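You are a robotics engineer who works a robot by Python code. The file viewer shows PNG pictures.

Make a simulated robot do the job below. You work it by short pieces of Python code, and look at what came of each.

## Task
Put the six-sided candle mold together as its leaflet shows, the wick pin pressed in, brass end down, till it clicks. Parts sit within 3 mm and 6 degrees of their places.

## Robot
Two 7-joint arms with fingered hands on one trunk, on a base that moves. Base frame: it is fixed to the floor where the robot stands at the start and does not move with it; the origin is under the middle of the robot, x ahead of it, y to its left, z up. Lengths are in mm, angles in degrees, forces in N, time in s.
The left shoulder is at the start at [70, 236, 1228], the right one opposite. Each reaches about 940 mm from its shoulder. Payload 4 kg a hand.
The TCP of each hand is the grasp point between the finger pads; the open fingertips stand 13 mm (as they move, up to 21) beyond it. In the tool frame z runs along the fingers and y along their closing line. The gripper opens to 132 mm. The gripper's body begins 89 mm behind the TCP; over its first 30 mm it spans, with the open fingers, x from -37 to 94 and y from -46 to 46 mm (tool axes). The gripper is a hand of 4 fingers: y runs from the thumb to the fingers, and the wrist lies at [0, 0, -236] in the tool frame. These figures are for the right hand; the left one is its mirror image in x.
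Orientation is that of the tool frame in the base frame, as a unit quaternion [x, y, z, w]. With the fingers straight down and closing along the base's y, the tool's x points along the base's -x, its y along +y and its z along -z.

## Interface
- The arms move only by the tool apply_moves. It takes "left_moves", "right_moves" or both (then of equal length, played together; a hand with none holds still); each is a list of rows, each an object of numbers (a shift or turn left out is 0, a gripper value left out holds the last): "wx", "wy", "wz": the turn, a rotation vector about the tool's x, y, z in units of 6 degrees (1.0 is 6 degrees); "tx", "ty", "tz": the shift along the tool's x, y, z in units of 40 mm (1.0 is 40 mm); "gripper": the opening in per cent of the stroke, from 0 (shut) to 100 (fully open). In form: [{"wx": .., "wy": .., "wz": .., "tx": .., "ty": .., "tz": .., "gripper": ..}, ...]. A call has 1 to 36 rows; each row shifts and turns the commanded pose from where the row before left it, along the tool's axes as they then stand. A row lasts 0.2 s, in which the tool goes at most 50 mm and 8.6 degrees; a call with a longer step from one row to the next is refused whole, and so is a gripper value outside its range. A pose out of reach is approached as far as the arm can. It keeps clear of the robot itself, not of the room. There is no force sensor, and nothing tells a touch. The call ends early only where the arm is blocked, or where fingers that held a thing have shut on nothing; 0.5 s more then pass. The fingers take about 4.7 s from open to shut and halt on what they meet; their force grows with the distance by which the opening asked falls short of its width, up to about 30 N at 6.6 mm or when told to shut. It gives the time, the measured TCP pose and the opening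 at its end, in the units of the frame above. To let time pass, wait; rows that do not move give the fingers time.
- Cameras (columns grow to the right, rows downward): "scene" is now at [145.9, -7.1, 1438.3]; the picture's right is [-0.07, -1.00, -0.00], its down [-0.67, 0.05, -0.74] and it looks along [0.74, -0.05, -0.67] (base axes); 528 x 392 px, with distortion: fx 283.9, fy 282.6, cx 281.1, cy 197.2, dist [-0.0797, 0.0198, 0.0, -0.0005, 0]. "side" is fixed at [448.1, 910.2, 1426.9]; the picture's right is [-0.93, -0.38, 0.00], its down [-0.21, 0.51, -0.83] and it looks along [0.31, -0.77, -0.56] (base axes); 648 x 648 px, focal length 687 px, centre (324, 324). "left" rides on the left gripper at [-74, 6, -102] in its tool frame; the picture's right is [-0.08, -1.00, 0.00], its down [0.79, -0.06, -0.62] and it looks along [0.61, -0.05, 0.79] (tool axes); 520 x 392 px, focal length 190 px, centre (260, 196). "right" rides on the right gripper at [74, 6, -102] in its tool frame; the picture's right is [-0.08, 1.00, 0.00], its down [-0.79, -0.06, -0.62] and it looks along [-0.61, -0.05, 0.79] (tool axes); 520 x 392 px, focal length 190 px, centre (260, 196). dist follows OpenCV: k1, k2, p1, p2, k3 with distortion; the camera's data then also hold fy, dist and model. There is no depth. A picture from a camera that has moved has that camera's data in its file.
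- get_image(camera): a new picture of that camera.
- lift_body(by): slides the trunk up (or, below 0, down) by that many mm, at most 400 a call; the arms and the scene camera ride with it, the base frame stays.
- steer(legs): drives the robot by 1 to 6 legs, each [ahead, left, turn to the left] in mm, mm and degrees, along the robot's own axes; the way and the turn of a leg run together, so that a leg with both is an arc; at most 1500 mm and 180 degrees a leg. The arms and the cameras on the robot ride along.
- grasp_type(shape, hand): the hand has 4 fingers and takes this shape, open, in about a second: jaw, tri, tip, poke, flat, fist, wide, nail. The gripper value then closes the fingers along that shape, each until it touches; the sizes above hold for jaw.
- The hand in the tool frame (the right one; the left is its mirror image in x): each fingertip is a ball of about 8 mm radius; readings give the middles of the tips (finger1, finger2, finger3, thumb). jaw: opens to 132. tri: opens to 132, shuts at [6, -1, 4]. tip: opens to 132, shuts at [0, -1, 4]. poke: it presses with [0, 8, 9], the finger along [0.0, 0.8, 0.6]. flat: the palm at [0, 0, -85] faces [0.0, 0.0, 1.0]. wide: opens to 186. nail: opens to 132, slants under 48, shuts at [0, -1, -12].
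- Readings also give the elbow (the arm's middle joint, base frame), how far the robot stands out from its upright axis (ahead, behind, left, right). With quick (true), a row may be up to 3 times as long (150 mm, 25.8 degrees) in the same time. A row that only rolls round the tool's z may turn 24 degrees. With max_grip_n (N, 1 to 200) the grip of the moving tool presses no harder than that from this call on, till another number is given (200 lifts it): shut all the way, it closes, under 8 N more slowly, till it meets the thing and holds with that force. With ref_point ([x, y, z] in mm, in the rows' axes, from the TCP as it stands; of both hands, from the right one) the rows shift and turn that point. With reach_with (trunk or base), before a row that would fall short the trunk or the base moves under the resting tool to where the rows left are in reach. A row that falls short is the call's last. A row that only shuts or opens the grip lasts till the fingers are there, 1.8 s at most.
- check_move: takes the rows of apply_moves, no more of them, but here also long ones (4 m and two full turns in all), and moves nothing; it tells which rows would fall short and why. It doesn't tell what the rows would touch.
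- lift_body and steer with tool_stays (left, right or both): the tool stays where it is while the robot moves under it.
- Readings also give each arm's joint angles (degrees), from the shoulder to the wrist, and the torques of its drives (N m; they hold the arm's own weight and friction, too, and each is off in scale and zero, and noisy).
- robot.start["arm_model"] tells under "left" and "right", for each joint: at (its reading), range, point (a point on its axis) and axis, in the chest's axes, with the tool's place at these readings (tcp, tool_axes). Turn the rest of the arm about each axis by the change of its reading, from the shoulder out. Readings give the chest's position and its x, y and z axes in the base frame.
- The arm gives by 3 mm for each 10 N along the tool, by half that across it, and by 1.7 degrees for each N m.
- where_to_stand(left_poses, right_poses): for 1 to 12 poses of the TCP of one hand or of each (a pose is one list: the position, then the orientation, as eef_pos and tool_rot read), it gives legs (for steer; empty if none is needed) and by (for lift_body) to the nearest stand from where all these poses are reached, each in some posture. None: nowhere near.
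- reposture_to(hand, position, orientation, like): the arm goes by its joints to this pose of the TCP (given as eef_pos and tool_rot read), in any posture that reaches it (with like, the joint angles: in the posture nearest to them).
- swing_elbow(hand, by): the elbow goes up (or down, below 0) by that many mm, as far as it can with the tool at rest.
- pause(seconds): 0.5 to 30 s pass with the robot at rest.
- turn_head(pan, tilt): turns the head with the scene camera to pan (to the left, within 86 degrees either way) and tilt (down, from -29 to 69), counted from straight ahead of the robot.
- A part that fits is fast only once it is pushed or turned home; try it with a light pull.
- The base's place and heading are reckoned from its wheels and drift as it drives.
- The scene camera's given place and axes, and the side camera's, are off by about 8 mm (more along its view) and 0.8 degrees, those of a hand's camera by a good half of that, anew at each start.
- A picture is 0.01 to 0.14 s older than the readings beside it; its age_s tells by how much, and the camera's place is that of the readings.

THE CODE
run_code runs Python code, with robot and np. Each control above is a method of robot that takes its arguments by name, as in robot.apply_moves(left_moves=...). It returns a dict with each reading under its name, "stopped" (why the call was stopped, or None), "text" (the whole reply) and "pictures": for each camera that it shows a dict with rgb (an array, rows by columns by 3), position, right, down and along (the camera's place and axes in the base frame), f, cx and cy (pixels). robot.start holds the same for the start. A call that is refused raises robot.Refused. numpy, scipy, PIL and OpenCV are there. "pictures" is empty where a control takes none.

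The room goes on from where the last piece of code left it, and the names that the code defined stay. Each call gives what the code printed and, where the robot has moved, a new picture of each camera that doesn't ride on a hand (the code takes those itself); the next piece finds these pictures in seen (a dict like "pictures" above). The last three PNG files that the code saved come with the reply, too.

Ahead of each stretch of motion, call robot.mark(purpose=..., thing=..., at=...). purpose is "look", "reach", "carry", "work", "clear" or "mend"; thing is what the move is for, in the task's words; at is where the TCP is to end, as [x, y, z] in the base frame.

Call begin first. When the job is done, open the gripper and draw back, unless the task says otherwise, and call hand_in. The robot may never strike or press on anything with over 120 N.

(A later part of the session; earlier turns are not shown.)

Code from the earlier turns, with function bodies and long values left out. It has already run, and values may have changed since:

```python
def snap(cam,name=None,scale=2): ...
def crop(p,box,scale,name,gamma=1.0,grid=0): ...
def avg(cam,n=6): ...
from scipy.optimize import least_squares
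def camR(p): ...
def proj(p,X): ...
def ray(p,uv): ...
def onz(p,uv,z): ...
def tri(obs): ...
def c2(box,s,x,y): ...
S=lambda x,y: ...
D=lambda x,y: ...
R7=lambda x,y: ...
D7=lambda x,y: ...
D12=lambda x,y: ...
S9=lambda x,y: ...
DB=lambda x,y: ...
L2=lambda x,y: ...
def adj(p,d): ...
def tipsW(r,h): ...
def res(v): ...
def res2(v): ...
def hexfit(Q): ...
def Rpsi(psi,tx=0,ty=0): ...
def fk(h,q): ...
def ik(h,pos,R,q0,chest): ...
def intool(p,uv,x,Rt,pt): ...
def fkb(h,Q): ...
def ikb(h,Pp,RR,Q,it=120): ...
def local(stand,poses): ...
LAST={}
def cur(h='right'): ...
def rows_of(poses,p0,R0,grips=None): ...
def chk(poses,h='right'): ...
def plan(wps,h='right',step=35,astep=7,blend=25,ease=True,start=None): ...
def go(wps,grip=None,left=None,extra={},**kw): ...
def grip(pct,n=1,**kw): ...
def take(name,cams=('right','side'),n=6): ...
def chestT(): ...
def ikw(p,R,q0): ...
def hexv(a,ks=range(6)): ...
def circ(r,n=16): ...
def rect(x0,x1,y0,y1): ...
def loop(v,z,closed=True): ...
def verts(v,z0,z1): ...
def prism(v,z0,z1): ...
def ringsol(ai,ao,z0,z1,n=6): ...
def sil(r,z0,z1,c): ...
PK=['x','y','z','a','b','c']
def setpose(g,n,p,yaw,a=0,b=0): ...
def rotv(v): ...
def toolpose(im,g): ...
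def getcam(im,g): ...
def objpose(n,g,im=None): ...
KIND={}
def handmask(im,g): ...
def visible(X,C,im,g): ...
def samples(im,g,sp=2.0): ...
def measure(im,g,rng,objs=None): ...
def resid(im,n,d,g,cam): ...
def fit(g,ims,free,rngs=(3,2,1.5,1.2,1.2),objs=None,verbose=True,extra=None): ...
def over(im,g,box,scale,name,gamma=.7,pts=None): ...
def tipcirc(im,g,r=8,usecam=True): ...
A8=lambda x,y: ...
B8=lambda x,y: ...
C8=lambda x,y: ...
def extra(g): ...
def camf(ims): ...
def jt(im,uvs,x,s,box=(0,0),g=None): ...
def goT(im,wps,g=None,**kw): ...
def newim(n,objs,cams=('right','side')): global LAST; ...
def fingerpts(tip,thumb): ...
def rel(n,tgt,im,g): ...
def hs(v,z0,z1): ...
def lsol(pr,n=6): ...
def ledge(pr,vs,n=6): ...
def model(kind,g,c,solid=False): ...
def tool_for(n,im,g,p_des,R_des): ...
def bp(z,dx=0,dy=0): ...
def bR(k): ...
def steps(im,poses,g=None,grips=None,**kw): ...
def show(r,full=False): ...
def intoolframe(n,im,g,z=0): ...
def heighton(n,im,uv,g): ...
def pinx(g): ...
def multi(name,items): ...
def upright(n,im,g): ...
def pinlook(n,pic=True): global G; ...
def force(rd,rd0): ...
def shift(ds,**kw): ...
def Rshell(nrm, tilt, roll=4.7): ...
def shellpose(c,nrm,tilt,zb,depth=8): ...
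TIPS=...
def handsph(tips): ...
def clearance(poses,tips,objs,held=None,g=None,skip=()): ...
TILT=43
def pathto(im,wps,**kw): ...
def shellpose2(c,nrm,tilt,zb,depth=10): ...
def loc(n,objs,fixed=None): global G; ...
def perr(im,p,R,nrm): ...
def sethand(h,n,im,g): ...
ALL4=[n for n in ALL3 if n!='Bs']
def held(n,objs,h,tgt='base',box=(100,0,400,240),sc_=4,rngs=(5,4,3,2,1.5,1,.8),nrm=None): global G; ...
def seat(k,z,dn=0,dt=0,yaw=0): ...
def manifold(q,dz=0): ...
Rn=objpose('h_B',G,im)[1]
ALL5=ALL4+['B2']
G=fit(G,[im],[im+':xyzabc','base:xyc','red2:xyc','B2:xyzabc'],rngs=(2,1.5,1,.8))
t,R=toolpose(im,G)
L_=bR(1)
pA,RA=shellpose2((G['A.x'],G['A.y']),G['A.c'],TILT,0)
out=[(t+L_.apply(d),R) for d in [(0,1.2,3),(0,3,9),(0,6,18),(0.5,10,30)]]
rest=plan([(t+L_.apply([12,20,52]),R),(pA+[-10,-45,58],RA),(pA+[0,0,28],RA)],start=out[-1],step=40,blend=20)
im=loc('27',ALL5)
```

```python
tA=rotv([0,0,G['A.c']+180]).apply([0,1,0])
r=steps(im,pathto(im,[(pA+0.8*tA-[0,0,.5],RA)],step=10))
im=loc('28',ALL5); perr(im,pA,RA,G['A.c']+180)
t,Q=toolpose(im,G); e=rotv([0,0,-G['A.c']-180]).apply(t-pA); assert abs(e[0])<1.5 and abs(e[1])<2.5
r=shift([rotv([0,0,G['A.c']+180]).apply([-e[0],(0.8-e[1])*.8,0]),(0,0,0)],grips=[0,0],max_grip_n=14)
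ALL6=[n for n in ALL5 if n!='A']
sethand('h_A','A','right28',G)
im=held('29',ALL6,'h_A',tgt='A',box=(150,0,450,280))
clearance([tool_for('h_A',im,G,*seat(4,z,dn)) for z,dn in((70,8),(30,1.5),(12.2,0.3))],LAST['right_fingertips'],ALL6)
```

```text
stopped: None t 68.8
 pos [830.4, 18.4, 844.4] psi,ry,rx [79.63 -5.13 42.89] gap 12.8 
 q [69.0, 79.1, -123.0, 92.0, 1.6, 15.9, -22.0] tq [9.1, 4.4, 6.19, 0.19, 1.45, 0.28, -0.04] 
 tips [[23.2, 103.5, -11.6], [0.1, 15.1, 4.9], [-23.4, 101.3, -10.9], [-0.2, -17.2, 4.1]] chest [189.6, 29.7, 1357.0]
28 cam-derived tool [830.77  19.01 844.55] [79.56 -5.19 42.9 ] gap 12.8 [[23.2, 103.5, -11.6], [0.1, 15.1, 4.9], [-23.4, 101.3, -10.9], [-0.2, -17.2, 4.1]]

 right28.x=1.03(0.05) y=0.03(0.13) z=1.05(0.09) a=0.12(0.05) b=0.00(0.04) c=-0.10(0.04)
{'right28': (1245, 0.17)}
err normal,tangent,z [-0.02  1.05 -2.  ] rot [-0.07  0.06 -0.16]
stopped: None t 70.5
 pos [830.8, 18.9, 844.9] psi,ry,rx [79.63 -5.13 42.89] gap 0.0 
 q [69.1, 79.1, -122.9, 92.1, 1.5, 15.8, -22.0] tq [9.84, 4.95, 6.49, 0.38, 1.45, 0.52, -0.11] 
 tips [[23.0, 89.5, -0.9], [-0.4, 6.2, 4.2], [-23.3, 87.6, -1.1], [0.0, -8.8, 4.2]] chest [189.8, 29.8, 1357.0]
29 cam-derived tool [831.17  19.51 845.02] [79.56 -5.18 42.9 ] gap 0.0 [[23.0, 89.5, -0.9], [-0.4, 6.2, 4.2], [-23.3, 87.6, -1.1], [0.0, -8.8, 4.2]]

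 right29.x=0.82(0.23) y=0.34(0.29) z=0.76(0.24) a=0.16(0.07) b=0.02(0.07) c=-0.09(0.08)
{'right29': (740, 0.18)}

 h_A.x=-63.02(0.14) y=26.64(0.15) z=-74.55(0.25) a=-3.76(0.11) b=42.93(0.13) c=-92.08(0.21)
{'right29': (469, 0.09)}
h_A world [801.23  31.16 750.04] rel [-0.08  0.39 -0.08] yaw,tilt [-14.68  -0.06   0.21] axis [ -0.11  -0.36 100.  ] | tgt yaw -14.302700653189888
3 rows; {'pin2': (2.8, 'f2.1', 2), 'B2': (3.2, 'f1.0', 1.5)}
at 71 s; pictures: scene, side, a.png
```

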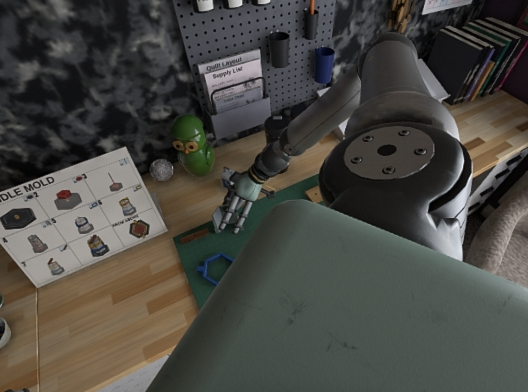

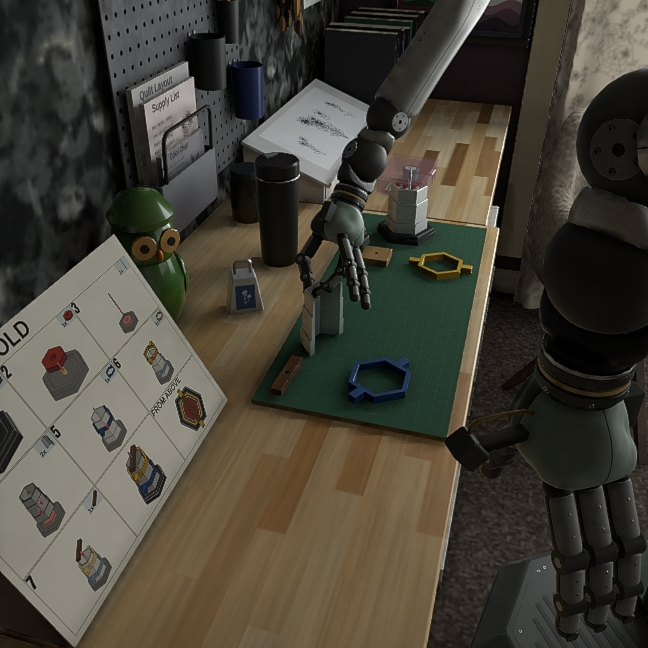

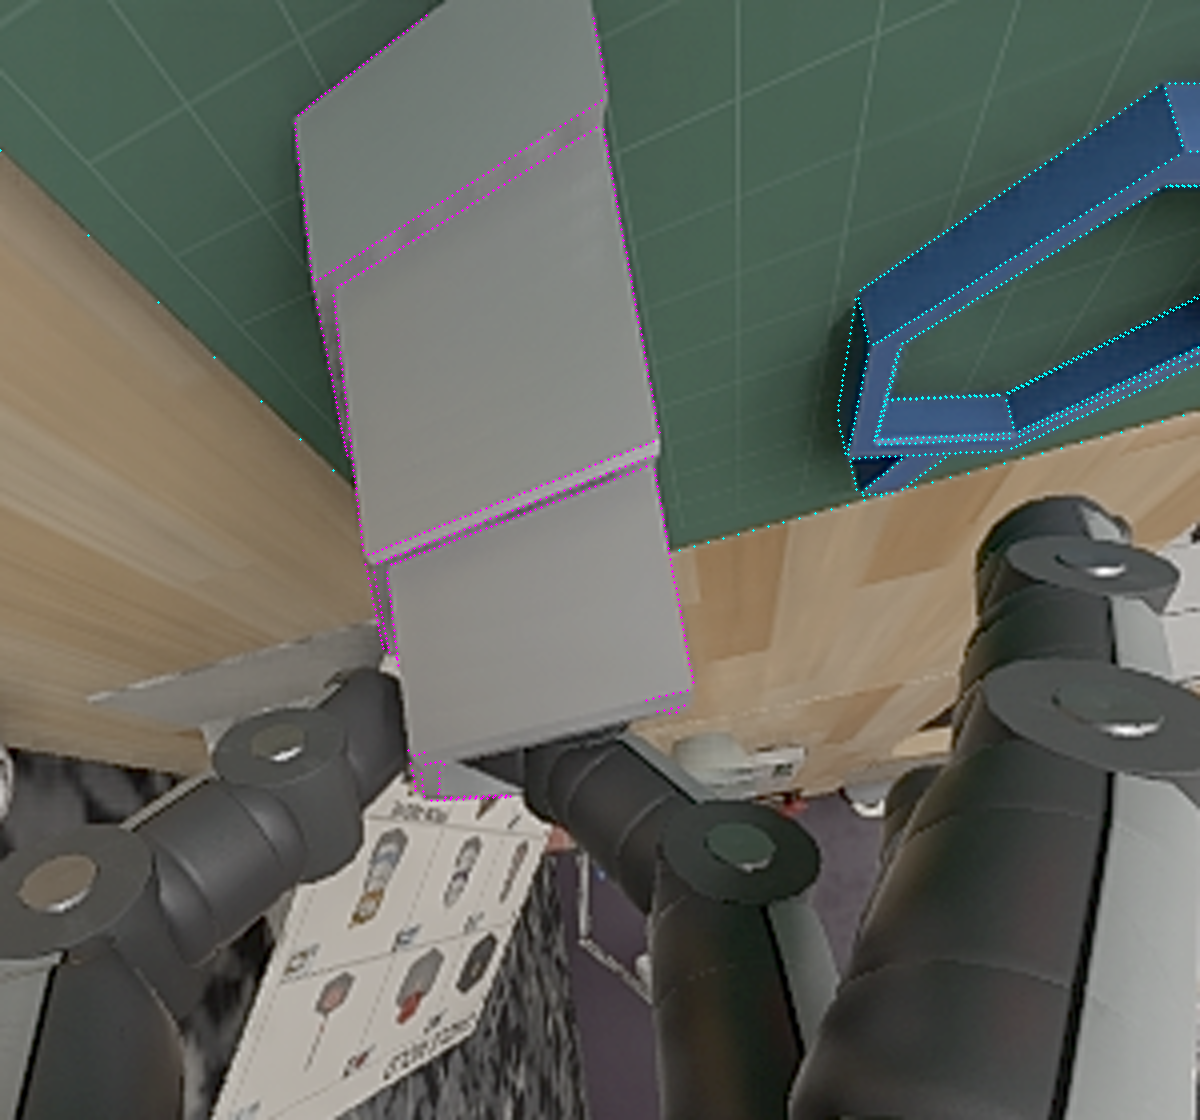

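```python
t,R=toolpose(im,G)
# seat(4): normal points to the far side, tangent -> away from the robot
w=[(t+[-2,-6,42],R)]+[tool_for('h_A',im,G,*seat(4,z,dn,dt)) for z,dn,dt in((58,-110,-125),(58,22,-120),(58,20,-10),(52,6,0))]
path=pathto(im,w,step=30,astep=6,blend=35)
tp=np.array(LAST['right_fingertips']); tp[0]=[23,78,4]; tp[2]=[-23,78,4]
clearance(path,tp,ALL6,'h_A')
print(robot.check_move(right_moves=rows_of(path+[tool_for('h_A',im,G,*seat(4,11.5))],t,R))['text'])
print(np.array([bR(4).inv().apply(p-w[-1][0]) for p,_ in path[-9:]]))
```

```text
27 rows; {'mat': (14.0, 'held', 0), 'yel': (36.0, 'held', 8.5), 'base': (28.2, 'held', 26), 'bar': (22.3, 'held', 0), 'red2': (28.7, 'held', 26), 'pin2': (9.4, 'f2.1', 26), 'B2': (6.2, 'held', 26)}
every row is in reach
right fingertips at the last pose, as now bent (base frame): [[770.0, -386.0, 849.0], [812.0, -460.0, 856.0], [803.0, -380.0, 881.0], [815.0, -476.0, 856.0]]
[[ -57.85 -122.8     6.  ]
 [ -28.99 -121.7     6.  ]
 [  -2.72 -118.17    6.  ]
 [  12.16 -103.87    6.  ]
 [  15.24  -78.4     6.  ]
 [  14.72  -49.53    6.  ]
 [  14.19  -20.66    6.  ]
 [   6.66   -4.75    2.85]
 [   0.      0.      0.  ]]
at 71 s; pictures: scene, side
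```

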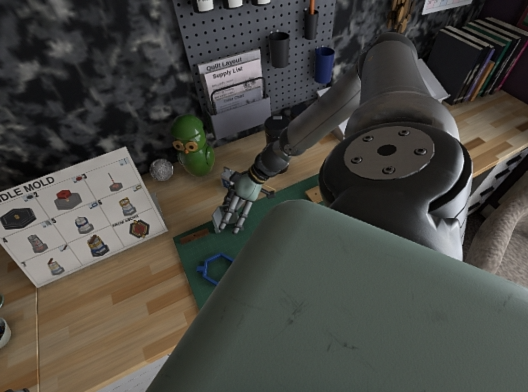

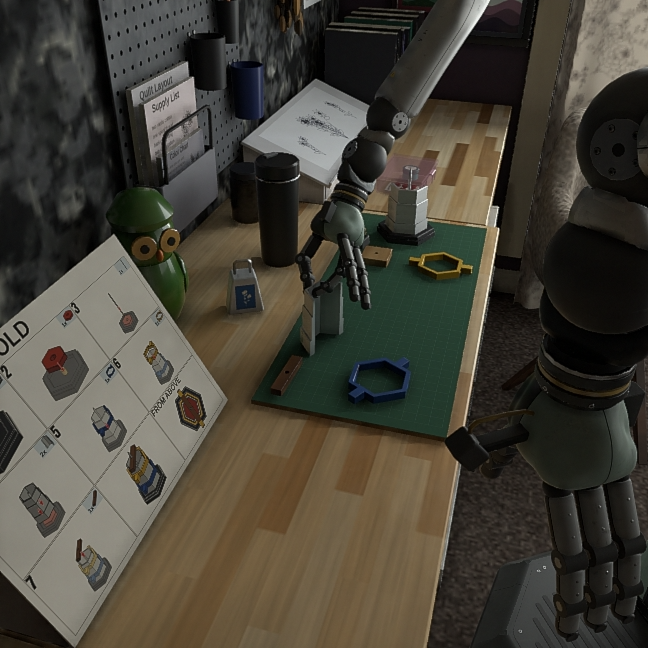

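```python
robot.mark(purpose='carry',thing='second shell half into the groove of the base',at=list(map(float,tool_for('h_A',im,G,*seat(4,12.2))[0])))
path=path[:-2]+[((path[-3][0]+path[-2][0]*2)/3+bR(4).apply([2.5,0,0]),path[-2][1]),((path[-2][0]*2+path[-1][0])/3+bR(4).apply([1,0,0]),path[-1][1]),path[-1]]
r=steps(im,path)
im=held('30',ALL6,'h_A',box=(150,0,450,280),nrm=G['base.c']+240)
print(bR(4).inv().apply(toolpose(im,G)[0]-path[-1][0]))
over('side30',G,(360,130,470,255),8,'b',.6)
clearance([tool_for('h_A',im,G,*seat(4,z,dn)) for z,dn in((45,2),(26,1.2),(12.2,0.3))],LAST['right_fingertips'],ALL6)
```

```text
stopped: None t 76.5
 pos [812.1, -472.0, 899.4] psi,ry,rx [ 20.14 -40.49  16.66] gap 0.0 
 q [84.5, 125.6, -141.0, 82.8, 8.8, 18.7, -2.0] tq [-6.29, 1.58, 6.38, -1.56, 1.98, 0.19, -0.07] 
 tips [[22.8, 78.2, 3.4], [-0.4, 6.2, 4.2], [-23.0, 78.1, 4.2], [0.0, -8.8, 4.2]] chest [189.5, 28.7, 1358.0]
30 cam-derived tool [ 812.01 -472.37  899.73] [ 20.06 -40.51  16.61] gap 0.0 [[22.8, 78.2, 3.4], [-0.4, 6.2, 4.2], [-23.0, 78.1, 4.2], [0.0, -8.8, 4.2]]

 right30.x=0.14(0.13) y=-0.15(0.14) z=0.62(0.12) a=0.02(0.04) b=-0.01(0.07) c=-0.07(0.05)
{'right30': (690, 0.17)}

 h_A.x=-60.48(0.20) y=23.48(0.24) z=-78.33(0.28) a=-6.05(0.19) b=40.62(0.20) c=-91.07(0.19)
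{'right30': (428, 0.19)}
h_A world [ 813.79 -442.17  803.29] rel [ 6.81 -7.81 53.17] yaw,tilt [-78.29  -2.93  -1.69] axis [-5.12  2.94 99.83] | tgt yaw 41.56678155427949
in (normal,tangent,z): offset [ 9.02  5.1  53.17] lean deg [-2.24 -2.54] yaw 0.1880394238603449
[-0.2   0.21  2.48]
3 rows; {'pin2': (3.5, 'f2.1', 2), 'B2': (-1.9, 'f1.0', 1.25)}
at 77 s; pictures: scene, side, a.png, b.png
```

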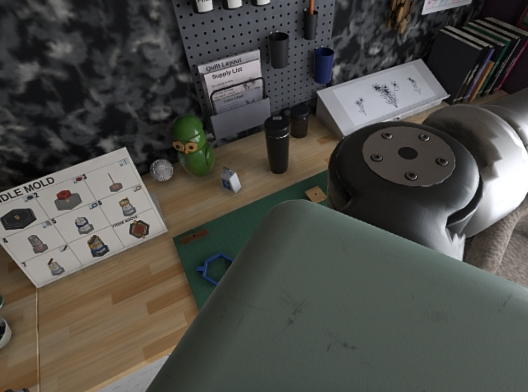

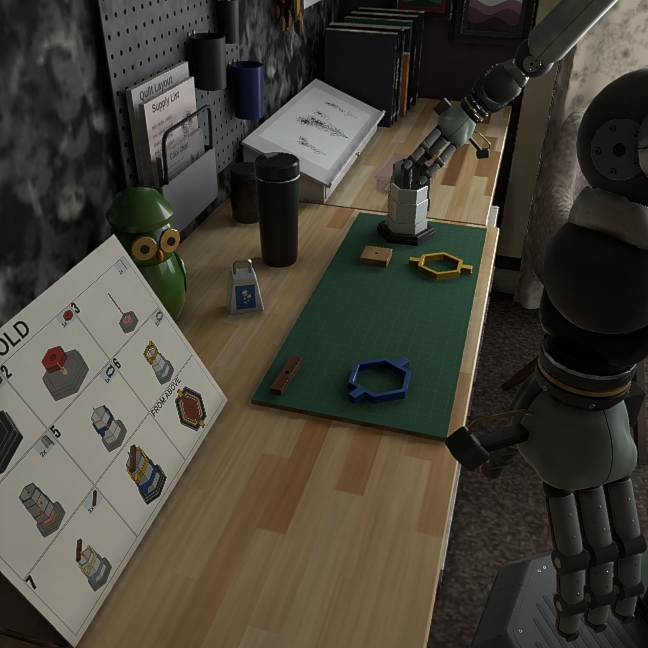

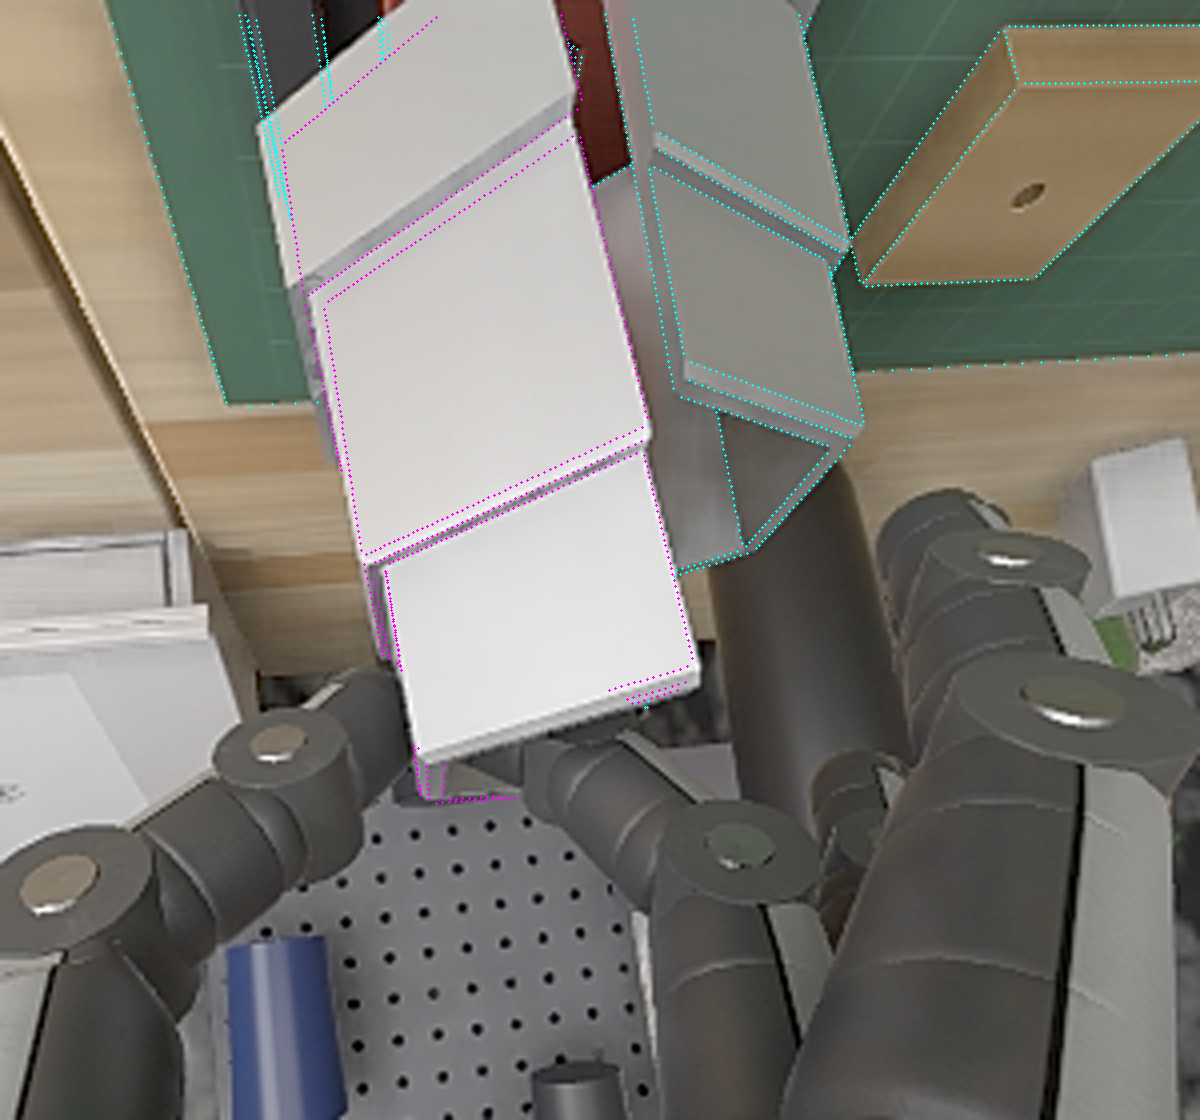

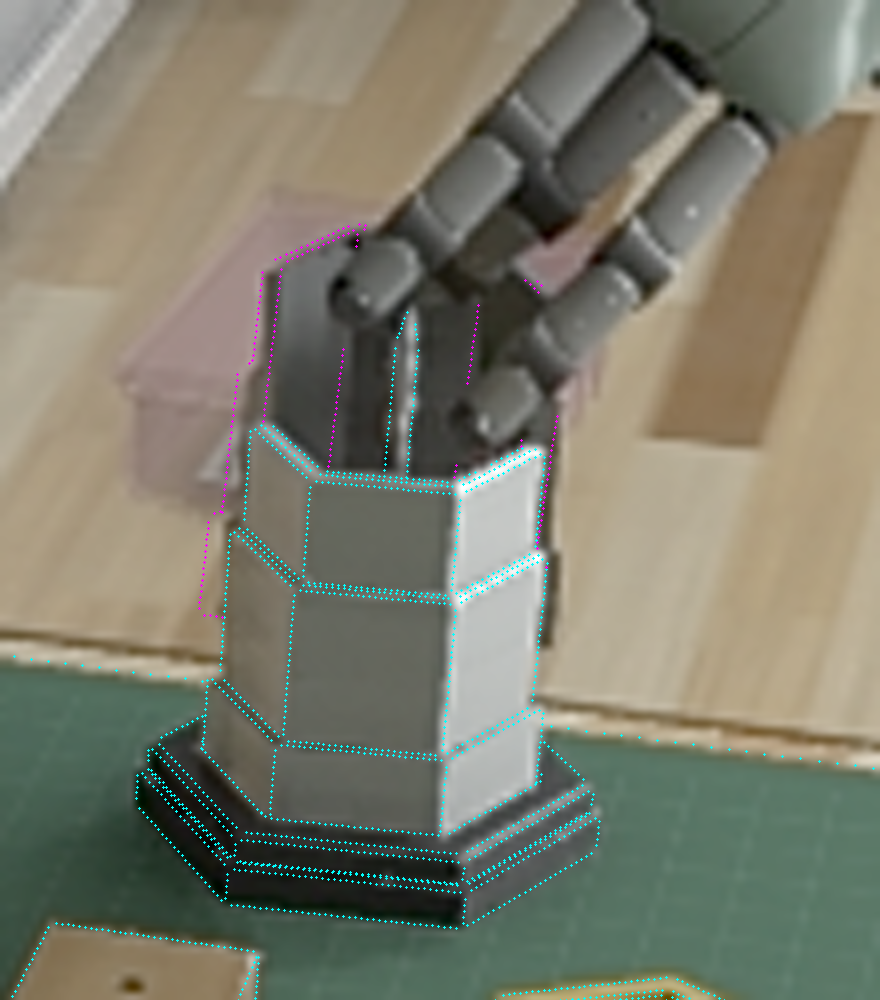

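```python
def pnp(h,im,pts,uvs,g):
    g=dict(g); cam=getcam(im,g); x0=np.array([g[h+'.'+k] for k in PK])
    def f(v):
        for k,x in zip(PK,v): g[h+'.'+k]=x
        p,R=objpose(h,g,im); return np.r_[(proj(cam,R.apply(pts)+p)-uvs).ravel(),(v-x0)*.02]
    o_=least_squares(f,x0); f(o_.x); print('pnp res',np.abs(o_.fun).max()); return g
V=lambda a,i,z:np.r_[hexv(a)[i],z]
pts=[V(40.06,1,0),V(40.06,1,29.55),V(40.06,0,29.55),V(37.2,1,73.4),V(37.2,0,73.4),V(34.15,1,103.1),V(34.15,0,103.1)]
G=pnp('h_A',im,pts,[c2((150,0),4,*u) for u in [(257,127),(288,289),(571,89),(364,562),(651,432),(423,760),(699,665)]],G)
def refit(im,h,nrm,rngs=(1.5,1,.8,.8),ims=None):
    global G
    G=fit(G,ims or [im],[h+':xyzabc'],objs=[h],rngs=rngs); p,R=rel(h,'base',im,G); Q=rotv([0,0,-nrm]); print('offset',Q.apply(p-bp(0)),'lean deg',np.degrees(Q.apply(R.apply([0,0,1]))[:2]),'yaw',np.degrees((Q*R).as_rotvec()[2]))
    t,Rt=toolpose(im,G); print('pinch in part',R.inv().apply(t+Rt.apply([0,-1,4.2])-p))
refit(im,'h_A',G['base.c']+240)
over(im,G,(150,0,450,280),4,'a',.6);over('side30',G,(360,130,470,255),8,'b',.6)
def tipclear(pose,tips,n='B2'):
    E=model(KIND[n],G,np.array([100,0,100.])); q,Q=objpose(n,G)
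    pr=[(40.06,z) for z in np.arange(0,30,1.)]+[(37.2,z) for z in np.arange(30,74,1.)]+[(34.15,z) for z in np.arange(74,103.2,1.)]+[(32.7,104.5),(30,104.5)]
    X=np.concatenate([np.linspace(V(a,i,z),V(a,i+1,z),30) for a,z in pr for i in range(3)]); X=Q.apply(X)+q
    from scipy.spatial import cKDTree
    C,Rr,L=handsph(tips); d=cKDTree(X).query(pose[1].apply(C)+pose[0])[0]-Rr; return round(d.min(),1),L[d.argmin()]
print([(z,tipclear(tool_for('h_A',im,G,*seat(4,z,dn)),LAST['right_fingertips'])) for z,dn in((45,2),(35,1.5),(26,1),(20,.4),(12.2,0.3))])
print(jt(im,[(1007,554),(1071,706)],32,4,(150,0)),fingerpts(LAST['right_fingertips'][0],False))
```

```text
pnp res 1.3299838868628342

 h_A.x=-64.07(0.12) y=20.22(0.15) z=-75.74(0.19) a=-8.05(0.11) b=42.85(0.13) c=-91.32(0.15)
{'right30': (540, 0.08)}
h_A world [ 810.38 -446.43  802.54] rel [  3.4  -12.07  52.42] yaw,tilt [-79.19  -1.13  -3.99] axis [-1.97  6.96 99.74] | tgt yaw 41.56678155427949
offset [12.51  0.91 52.42] lean deg [-4.13 -0.3 ] yaw -0.7172252734925094
pinch in part [33.34  0.34 92.53]
[(45, (np.float64(11.7), 'f1.0')), (35, (np.float64(4.7), 'f1.0')), (26, (np.float64(2.1), 'f1.0')), (20, (np.float64(2.5), 'f1.0')), (12.2, (np.float64(2.5), 'f1.0'))]
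[[ 32.    70.92 -20.39]
 [ 32.    58.68 -50.5 ]] [[ 22.8   78.2    3.4 ]
 [ 22.8   69.35 -22.13]
 [ 22.8   59.72 -49.92]
 [ 22.8   33.   -90.  ]]
at 77 s; pictures: a.png, b.png
```

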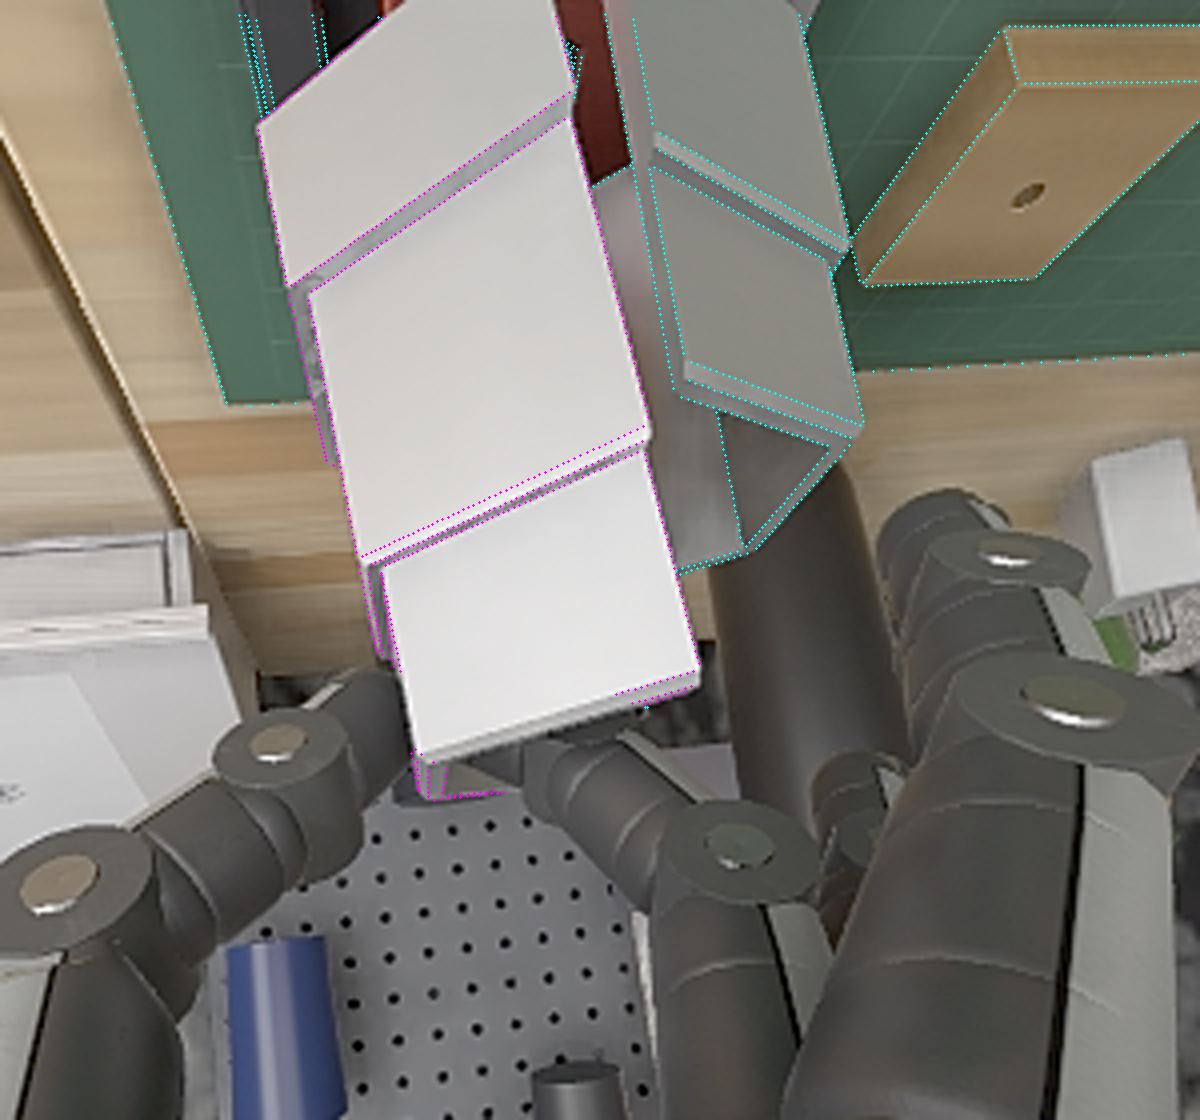

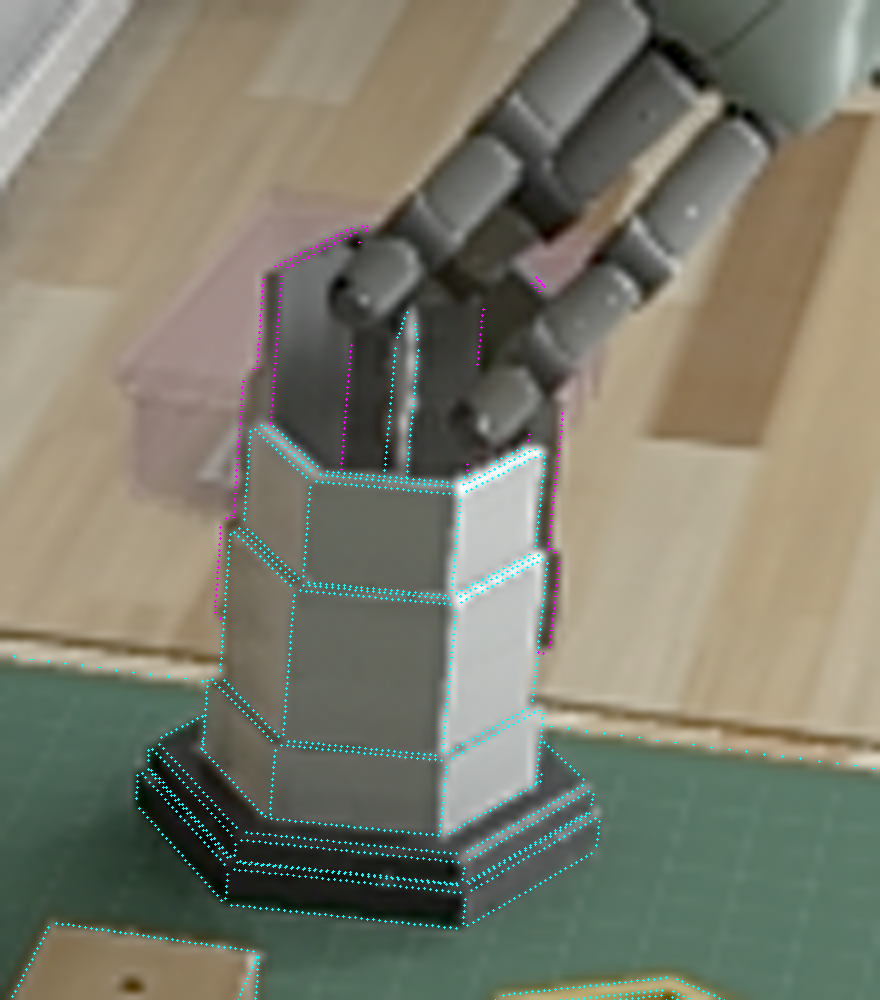

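```python
path=pathto(im,[tool_for('h_A',im,G,*seat(4,46,2.2)),tool_for('h_A',im,G,*seat(4,38,1.5))],step=5,astep=1.6,blend=3)
r=steps(im,path,grips=[0]*len(path),max_grip_n=20)
im=held('31',ALL6,'h_A',box=(150,0,450,280),nrm=G['base.c']+240,rngs=(2.5,2,1.5,1,.8,.8))
print(bR(4).inv().apply(toolpose(im,G)[0]-path[-1][0]))
print([(z,tipclear(tool_for('h_A',im,G,*seat(4,z,dn)),LAST['right_fingertips'])) for z,dn in((35,1),(26,.6),(20,.4),(12.2,0.3))])
```

```text
stopped: None t 78.1
 pos [809.6, -470.8, 884.5] psi,ry,rx [ 20.28 -39.37  20.55] gap 0.0 
 q [91.5, 126.3, -143.7, 78.1, 4.8, 24.1, -3.3] tq [-7.08, -1.27, 7.03, -1.53, 1.88, 0.37, 0.01] 
 tips [[22.8, 78.2, 3.4], [-0.4, 6.2, 4.2], [-23.0, 78.1, 4.2], [0.1, -7.7, 3.4]] chest [189.6, 28.4, 1357.6]
31 cam-derived tool [ 809.86 -471.05  884.59] [ 20.26 -39.35  20.52] gap 0.0 [[22.8, 78.2, 3.4], [-0.4, 6.2, 4.2], [-23.0, 78.1, 4.2], [0.1, -7.7, 3.4]]

 right31.x=0.46(0.11) y=0.56(0.10) z=-0.26(0.10) a=-0.04(0.04) b=-0.06(0.06) c=-0.09(0.05)
{'right31': (823, 0.18)}

 h_A.x=-63.76(0.12) y=19.43(0.13) z=-76.09(0.19) a=-8.66(0.11) b=42.53(0.13) c=-91.28(0.13)
{'right31': (582, 0.07)}
h_A world [ 807.27 -438.75  788.34] rel [ 0.29 -4.39 38.22] yaw,tilt [-78.85  -0.58  -0.73] axis [-1.01  1.28 99.99] | tgt yaw 41.56678155427949
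in (normal,tangent,z): offset [ 4.36 -0.59 38.22] lean deg [-0.84 -0.42] yaw -0.41755331835443465
[ 1.62 -1.4   0.52]
[(35, (np.float64(5.4), 'f1.0')), (26, (np.float64(2.4), 'f1.0')), (20, (np.float64(2.4), 'f1.0')), (12.2, (np.float64(2.5), 'f1.0'))]
at 78 s; pictures: scene, side, a.png
```

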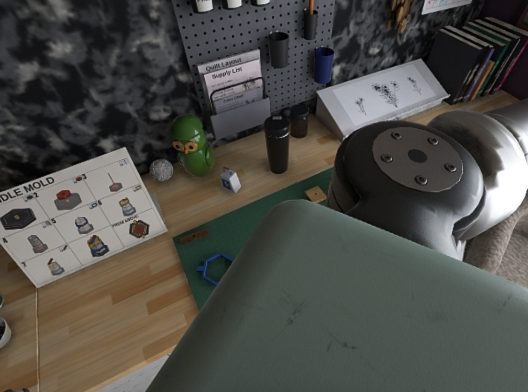

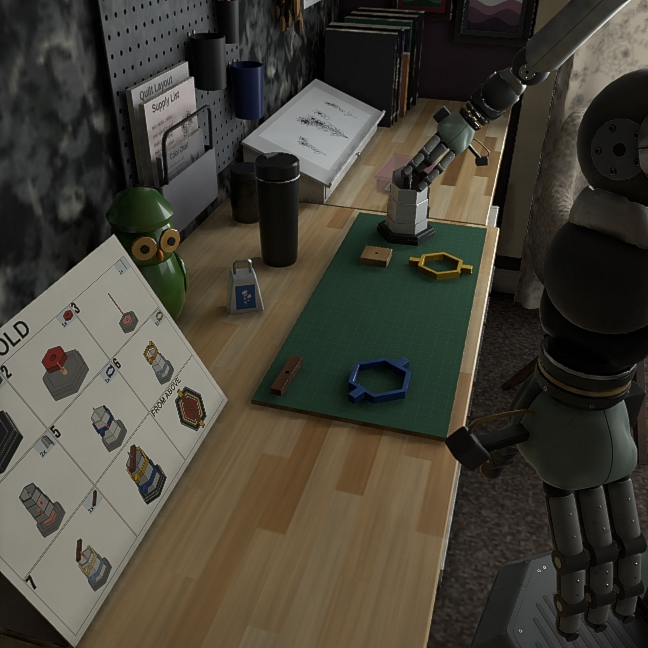

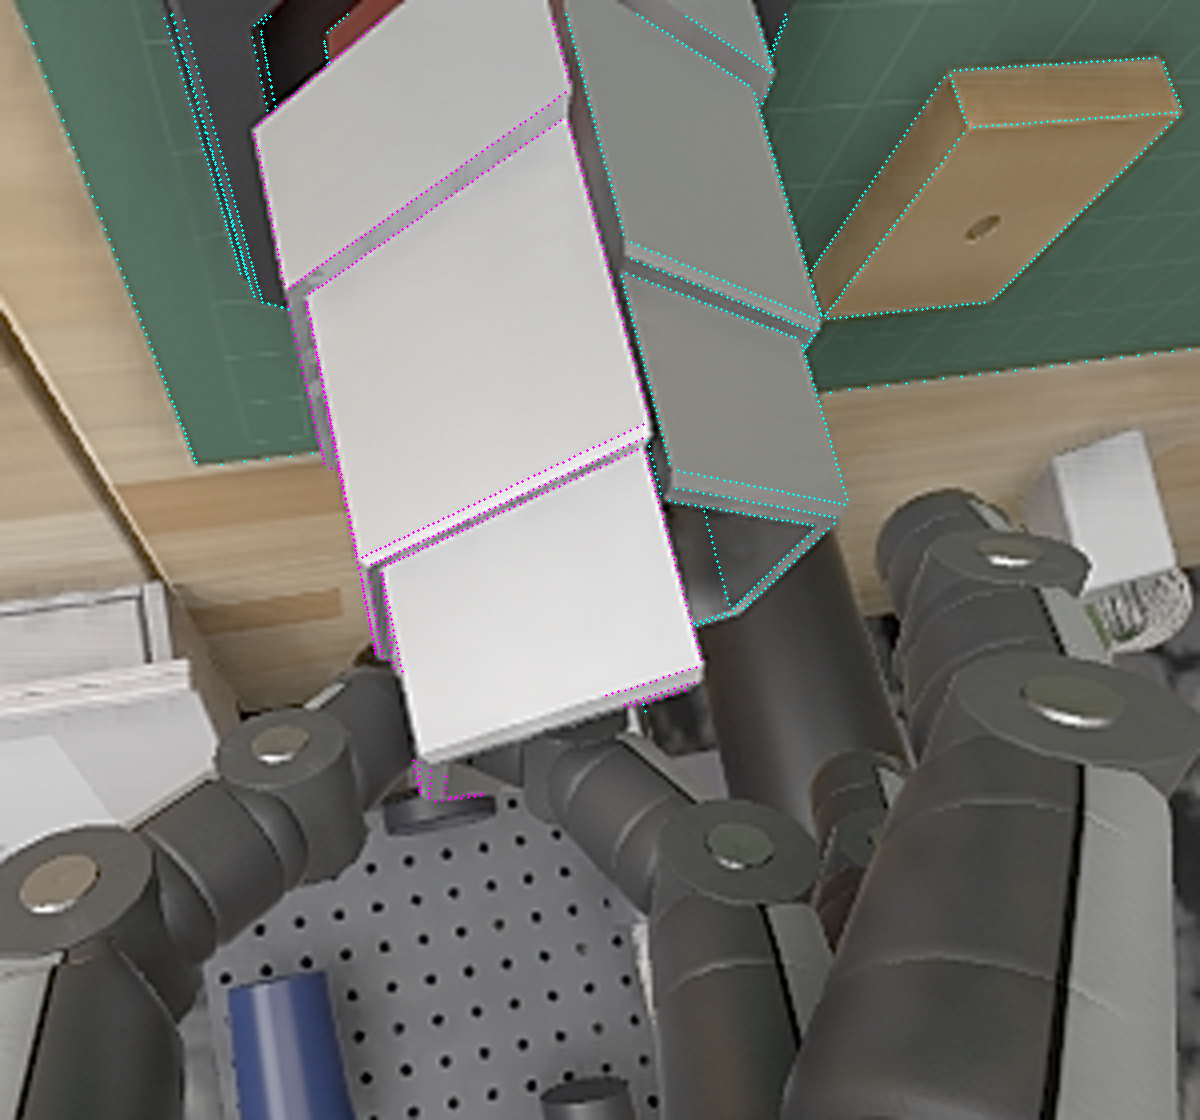

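```python
path=pathto(im,[tool_for('h_A',im,G,*seat(4,33,.9,.2,.2)),tool_for('h_A',im,G,*seat(4,25.5,.5,.2,.2))],step=2.6,astep=1,blend=2)
r=steps(im,path)
im=held('32',ALL6,'h_A',box=(150,0,450,280),nrm=G['base.c']+240,rngs=(2,1.5,1,.8,.8))
print(bR(4).inv().apply(toolpose(im,G)[0]-path[-1][0]))
```

```text
stopped: None t 79.8
 pos [811.5, -468.1, 871.7] psi,ry,rx [ 20.45 -38.28  21.35] gap 0.0 
 q [98.1, 128.1, -143.2, 75.4, -3.2, 25.7, -8.9] tq [-6.28, -2.74, 7.29, -0.9, 1.99, 0.46, -0.1] 
 tips [[22.8, 78.2, 3.4], [-0.4, 6.2, 4.2], [-23.0, 78.1, 4.2], [0.1, -7.7, 3.4]] chest [189.9, 28.5, 1358.0]
32 cam-derived tool [ 811.14 -468.01  871.44] [ 20.44 -38.26  21.38] gap 0.0 [[22.8, 78.2, 3.4], [-0.4, 6.2, 4.2], [-23.0, 78.1, 4.2], [0.1, -7.7, 3.4]]

 right32.x=0.21(0.09) y=-0.10(0.08) z=-0.23(0.10) a=0.01(0.04) b=-0.09(0.05) c=-0.04(0.05)
{'right32': (914, 0.17)}

 h_A.x=-64.47(0.12) y=19.24(0.12) z=-75.50(0.19) a=-8.80(0.11) b=43.09(0.14) c=-91.25(0.13)
{'right32': (590, 0.08)}
h_A world [ 805.56 -435.5   775.67] rel [-1.41 -1.14 25.55] yaw,tilt [-78.26   0.87  -0.19] axis [ 1.52  0.33 99.99] | tgt yaw 41.56678155427949
in (normal,tangent,z): offset [ 0.84 -1.61 25.55] lean deg [-0.01  0.89] yaw 0.17092007866213665
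[ 0.31 -0.38  0.05]
at 80 s; pictures: scene, side, a.png
```

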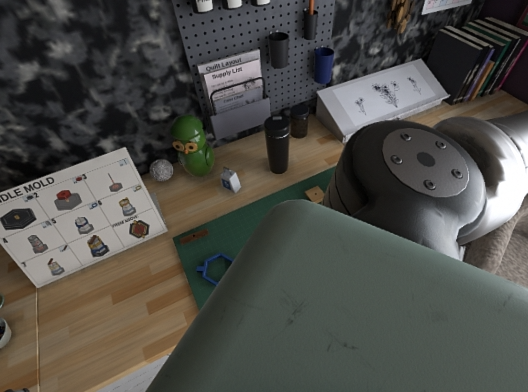

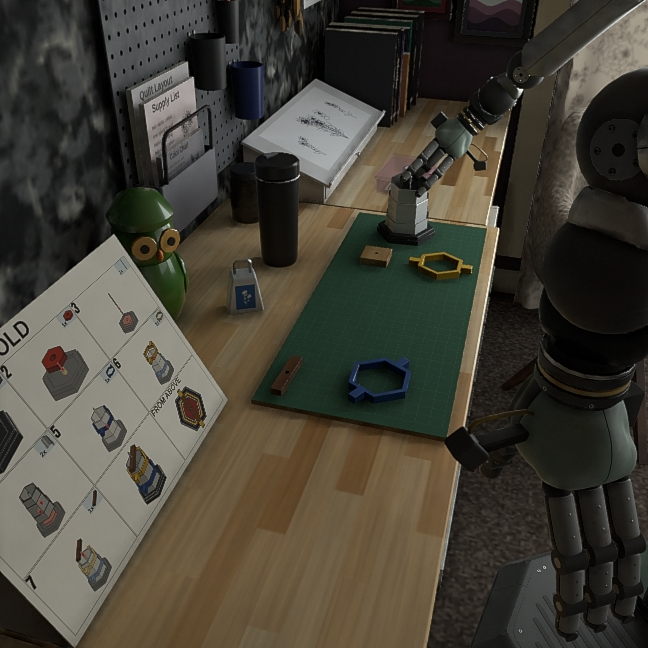

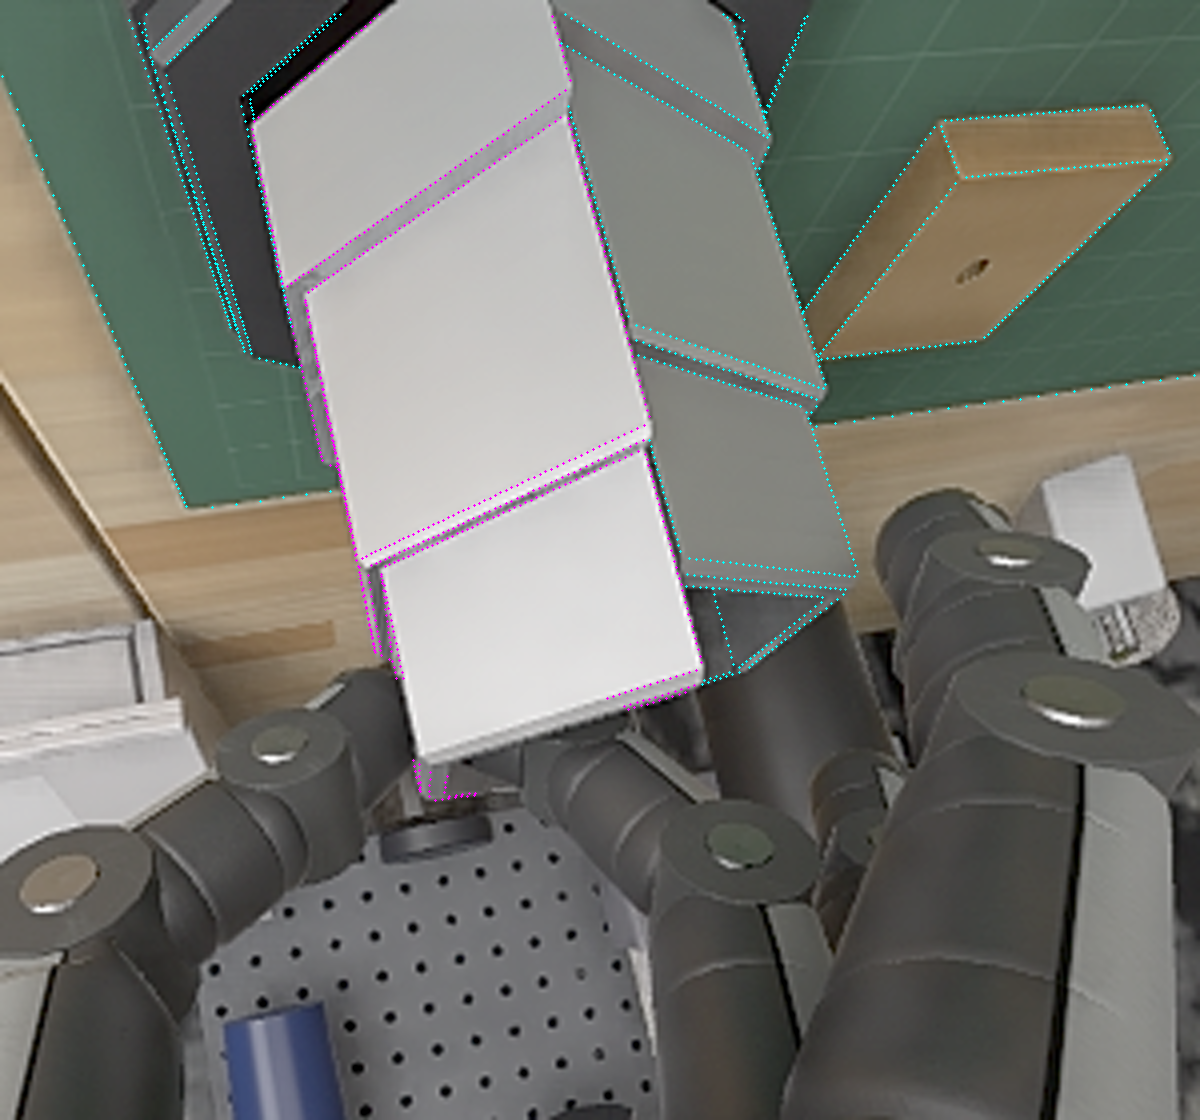

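```python
path=[tool_for('h_A',im,G,seat(4,z,dn,dt)[0],bR(4)*rotv([-l,0,.2])) for z,dn,dt,l in ((25.2,.5,-.5,.5),(24.8,.3,.25,.2),(24,.3,.25,.2),(23,.3,.25,.2),(21.8,.3,.25,.2))]
r=steps(im,path)
im=held('33',ALL6,'h_A',box=(150,0,450,280),nrm=G['base.c']+240,rngs=(2,1.5,1,.8,.8))
print(bR(4).inv().apply(toolpose(im,G)[0]-path[-1][0]))
```

```text
stopped: None t 81.2
 pos [811.8, -466.7, 866.0] psi,ry,rx [ 20.91 -38.65  21.99] gap 0.0 
 q [101.8, 130.0, -142.3, 74.5, -7.2, 25.9, -12.9] tq [-6.59, -3.34, 7.63, -0.22, 1.9, 0.43, -0.08] 
 tips [[22.8, 78.2, 3.4], [-0.4, 6.2, 4.2], [-23.0, 78.1, 4.2], [0.1, -7.7, 3.4]] chest [190.0, 27.8, 1358.1]
33 cam-derived tool [ 811.57 -466.92  866.02] [ 20.84 -38.71  21.96] gap 0.0 [[22.8, 78.2, 3.4], [-0.4, 6.2, 4.2], [-23.0, 78.1, 4.2], [0.1, -7.7, 3.4]]

 right33.x=0.41(0.09) y=-0.46(0.07) z=0.84(0.09) a=-0.04(0.04) b=-0.11(0.05) c=-0.12(0.05)
{'right33': (968, 0.18)}

 h_A.x=-64.43(0.12) y=19.53(0.13) z=-75.44(0.19) a=-8.57(0.11) b=43.11(0.13) c=-91.30(0.13)
{'right33': (586, 0.08)}
h_A world [ 807.01 -434.05  771.53] rel [ 0.03  0.31 21.41] yaw,tilt [-78.18   0.39   0.28] axis [  0.67  -0.5  100.  ] | tgt yaw 41.56678155427949
in (normal,tangent,z): offset [-0.3   0.09 21.41] lean deg [0.36 0.32] yaw 0.2589458628836887
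[-0.07  0.05 -0.58]
at 81 s; pictures: scene, side, a.png
```

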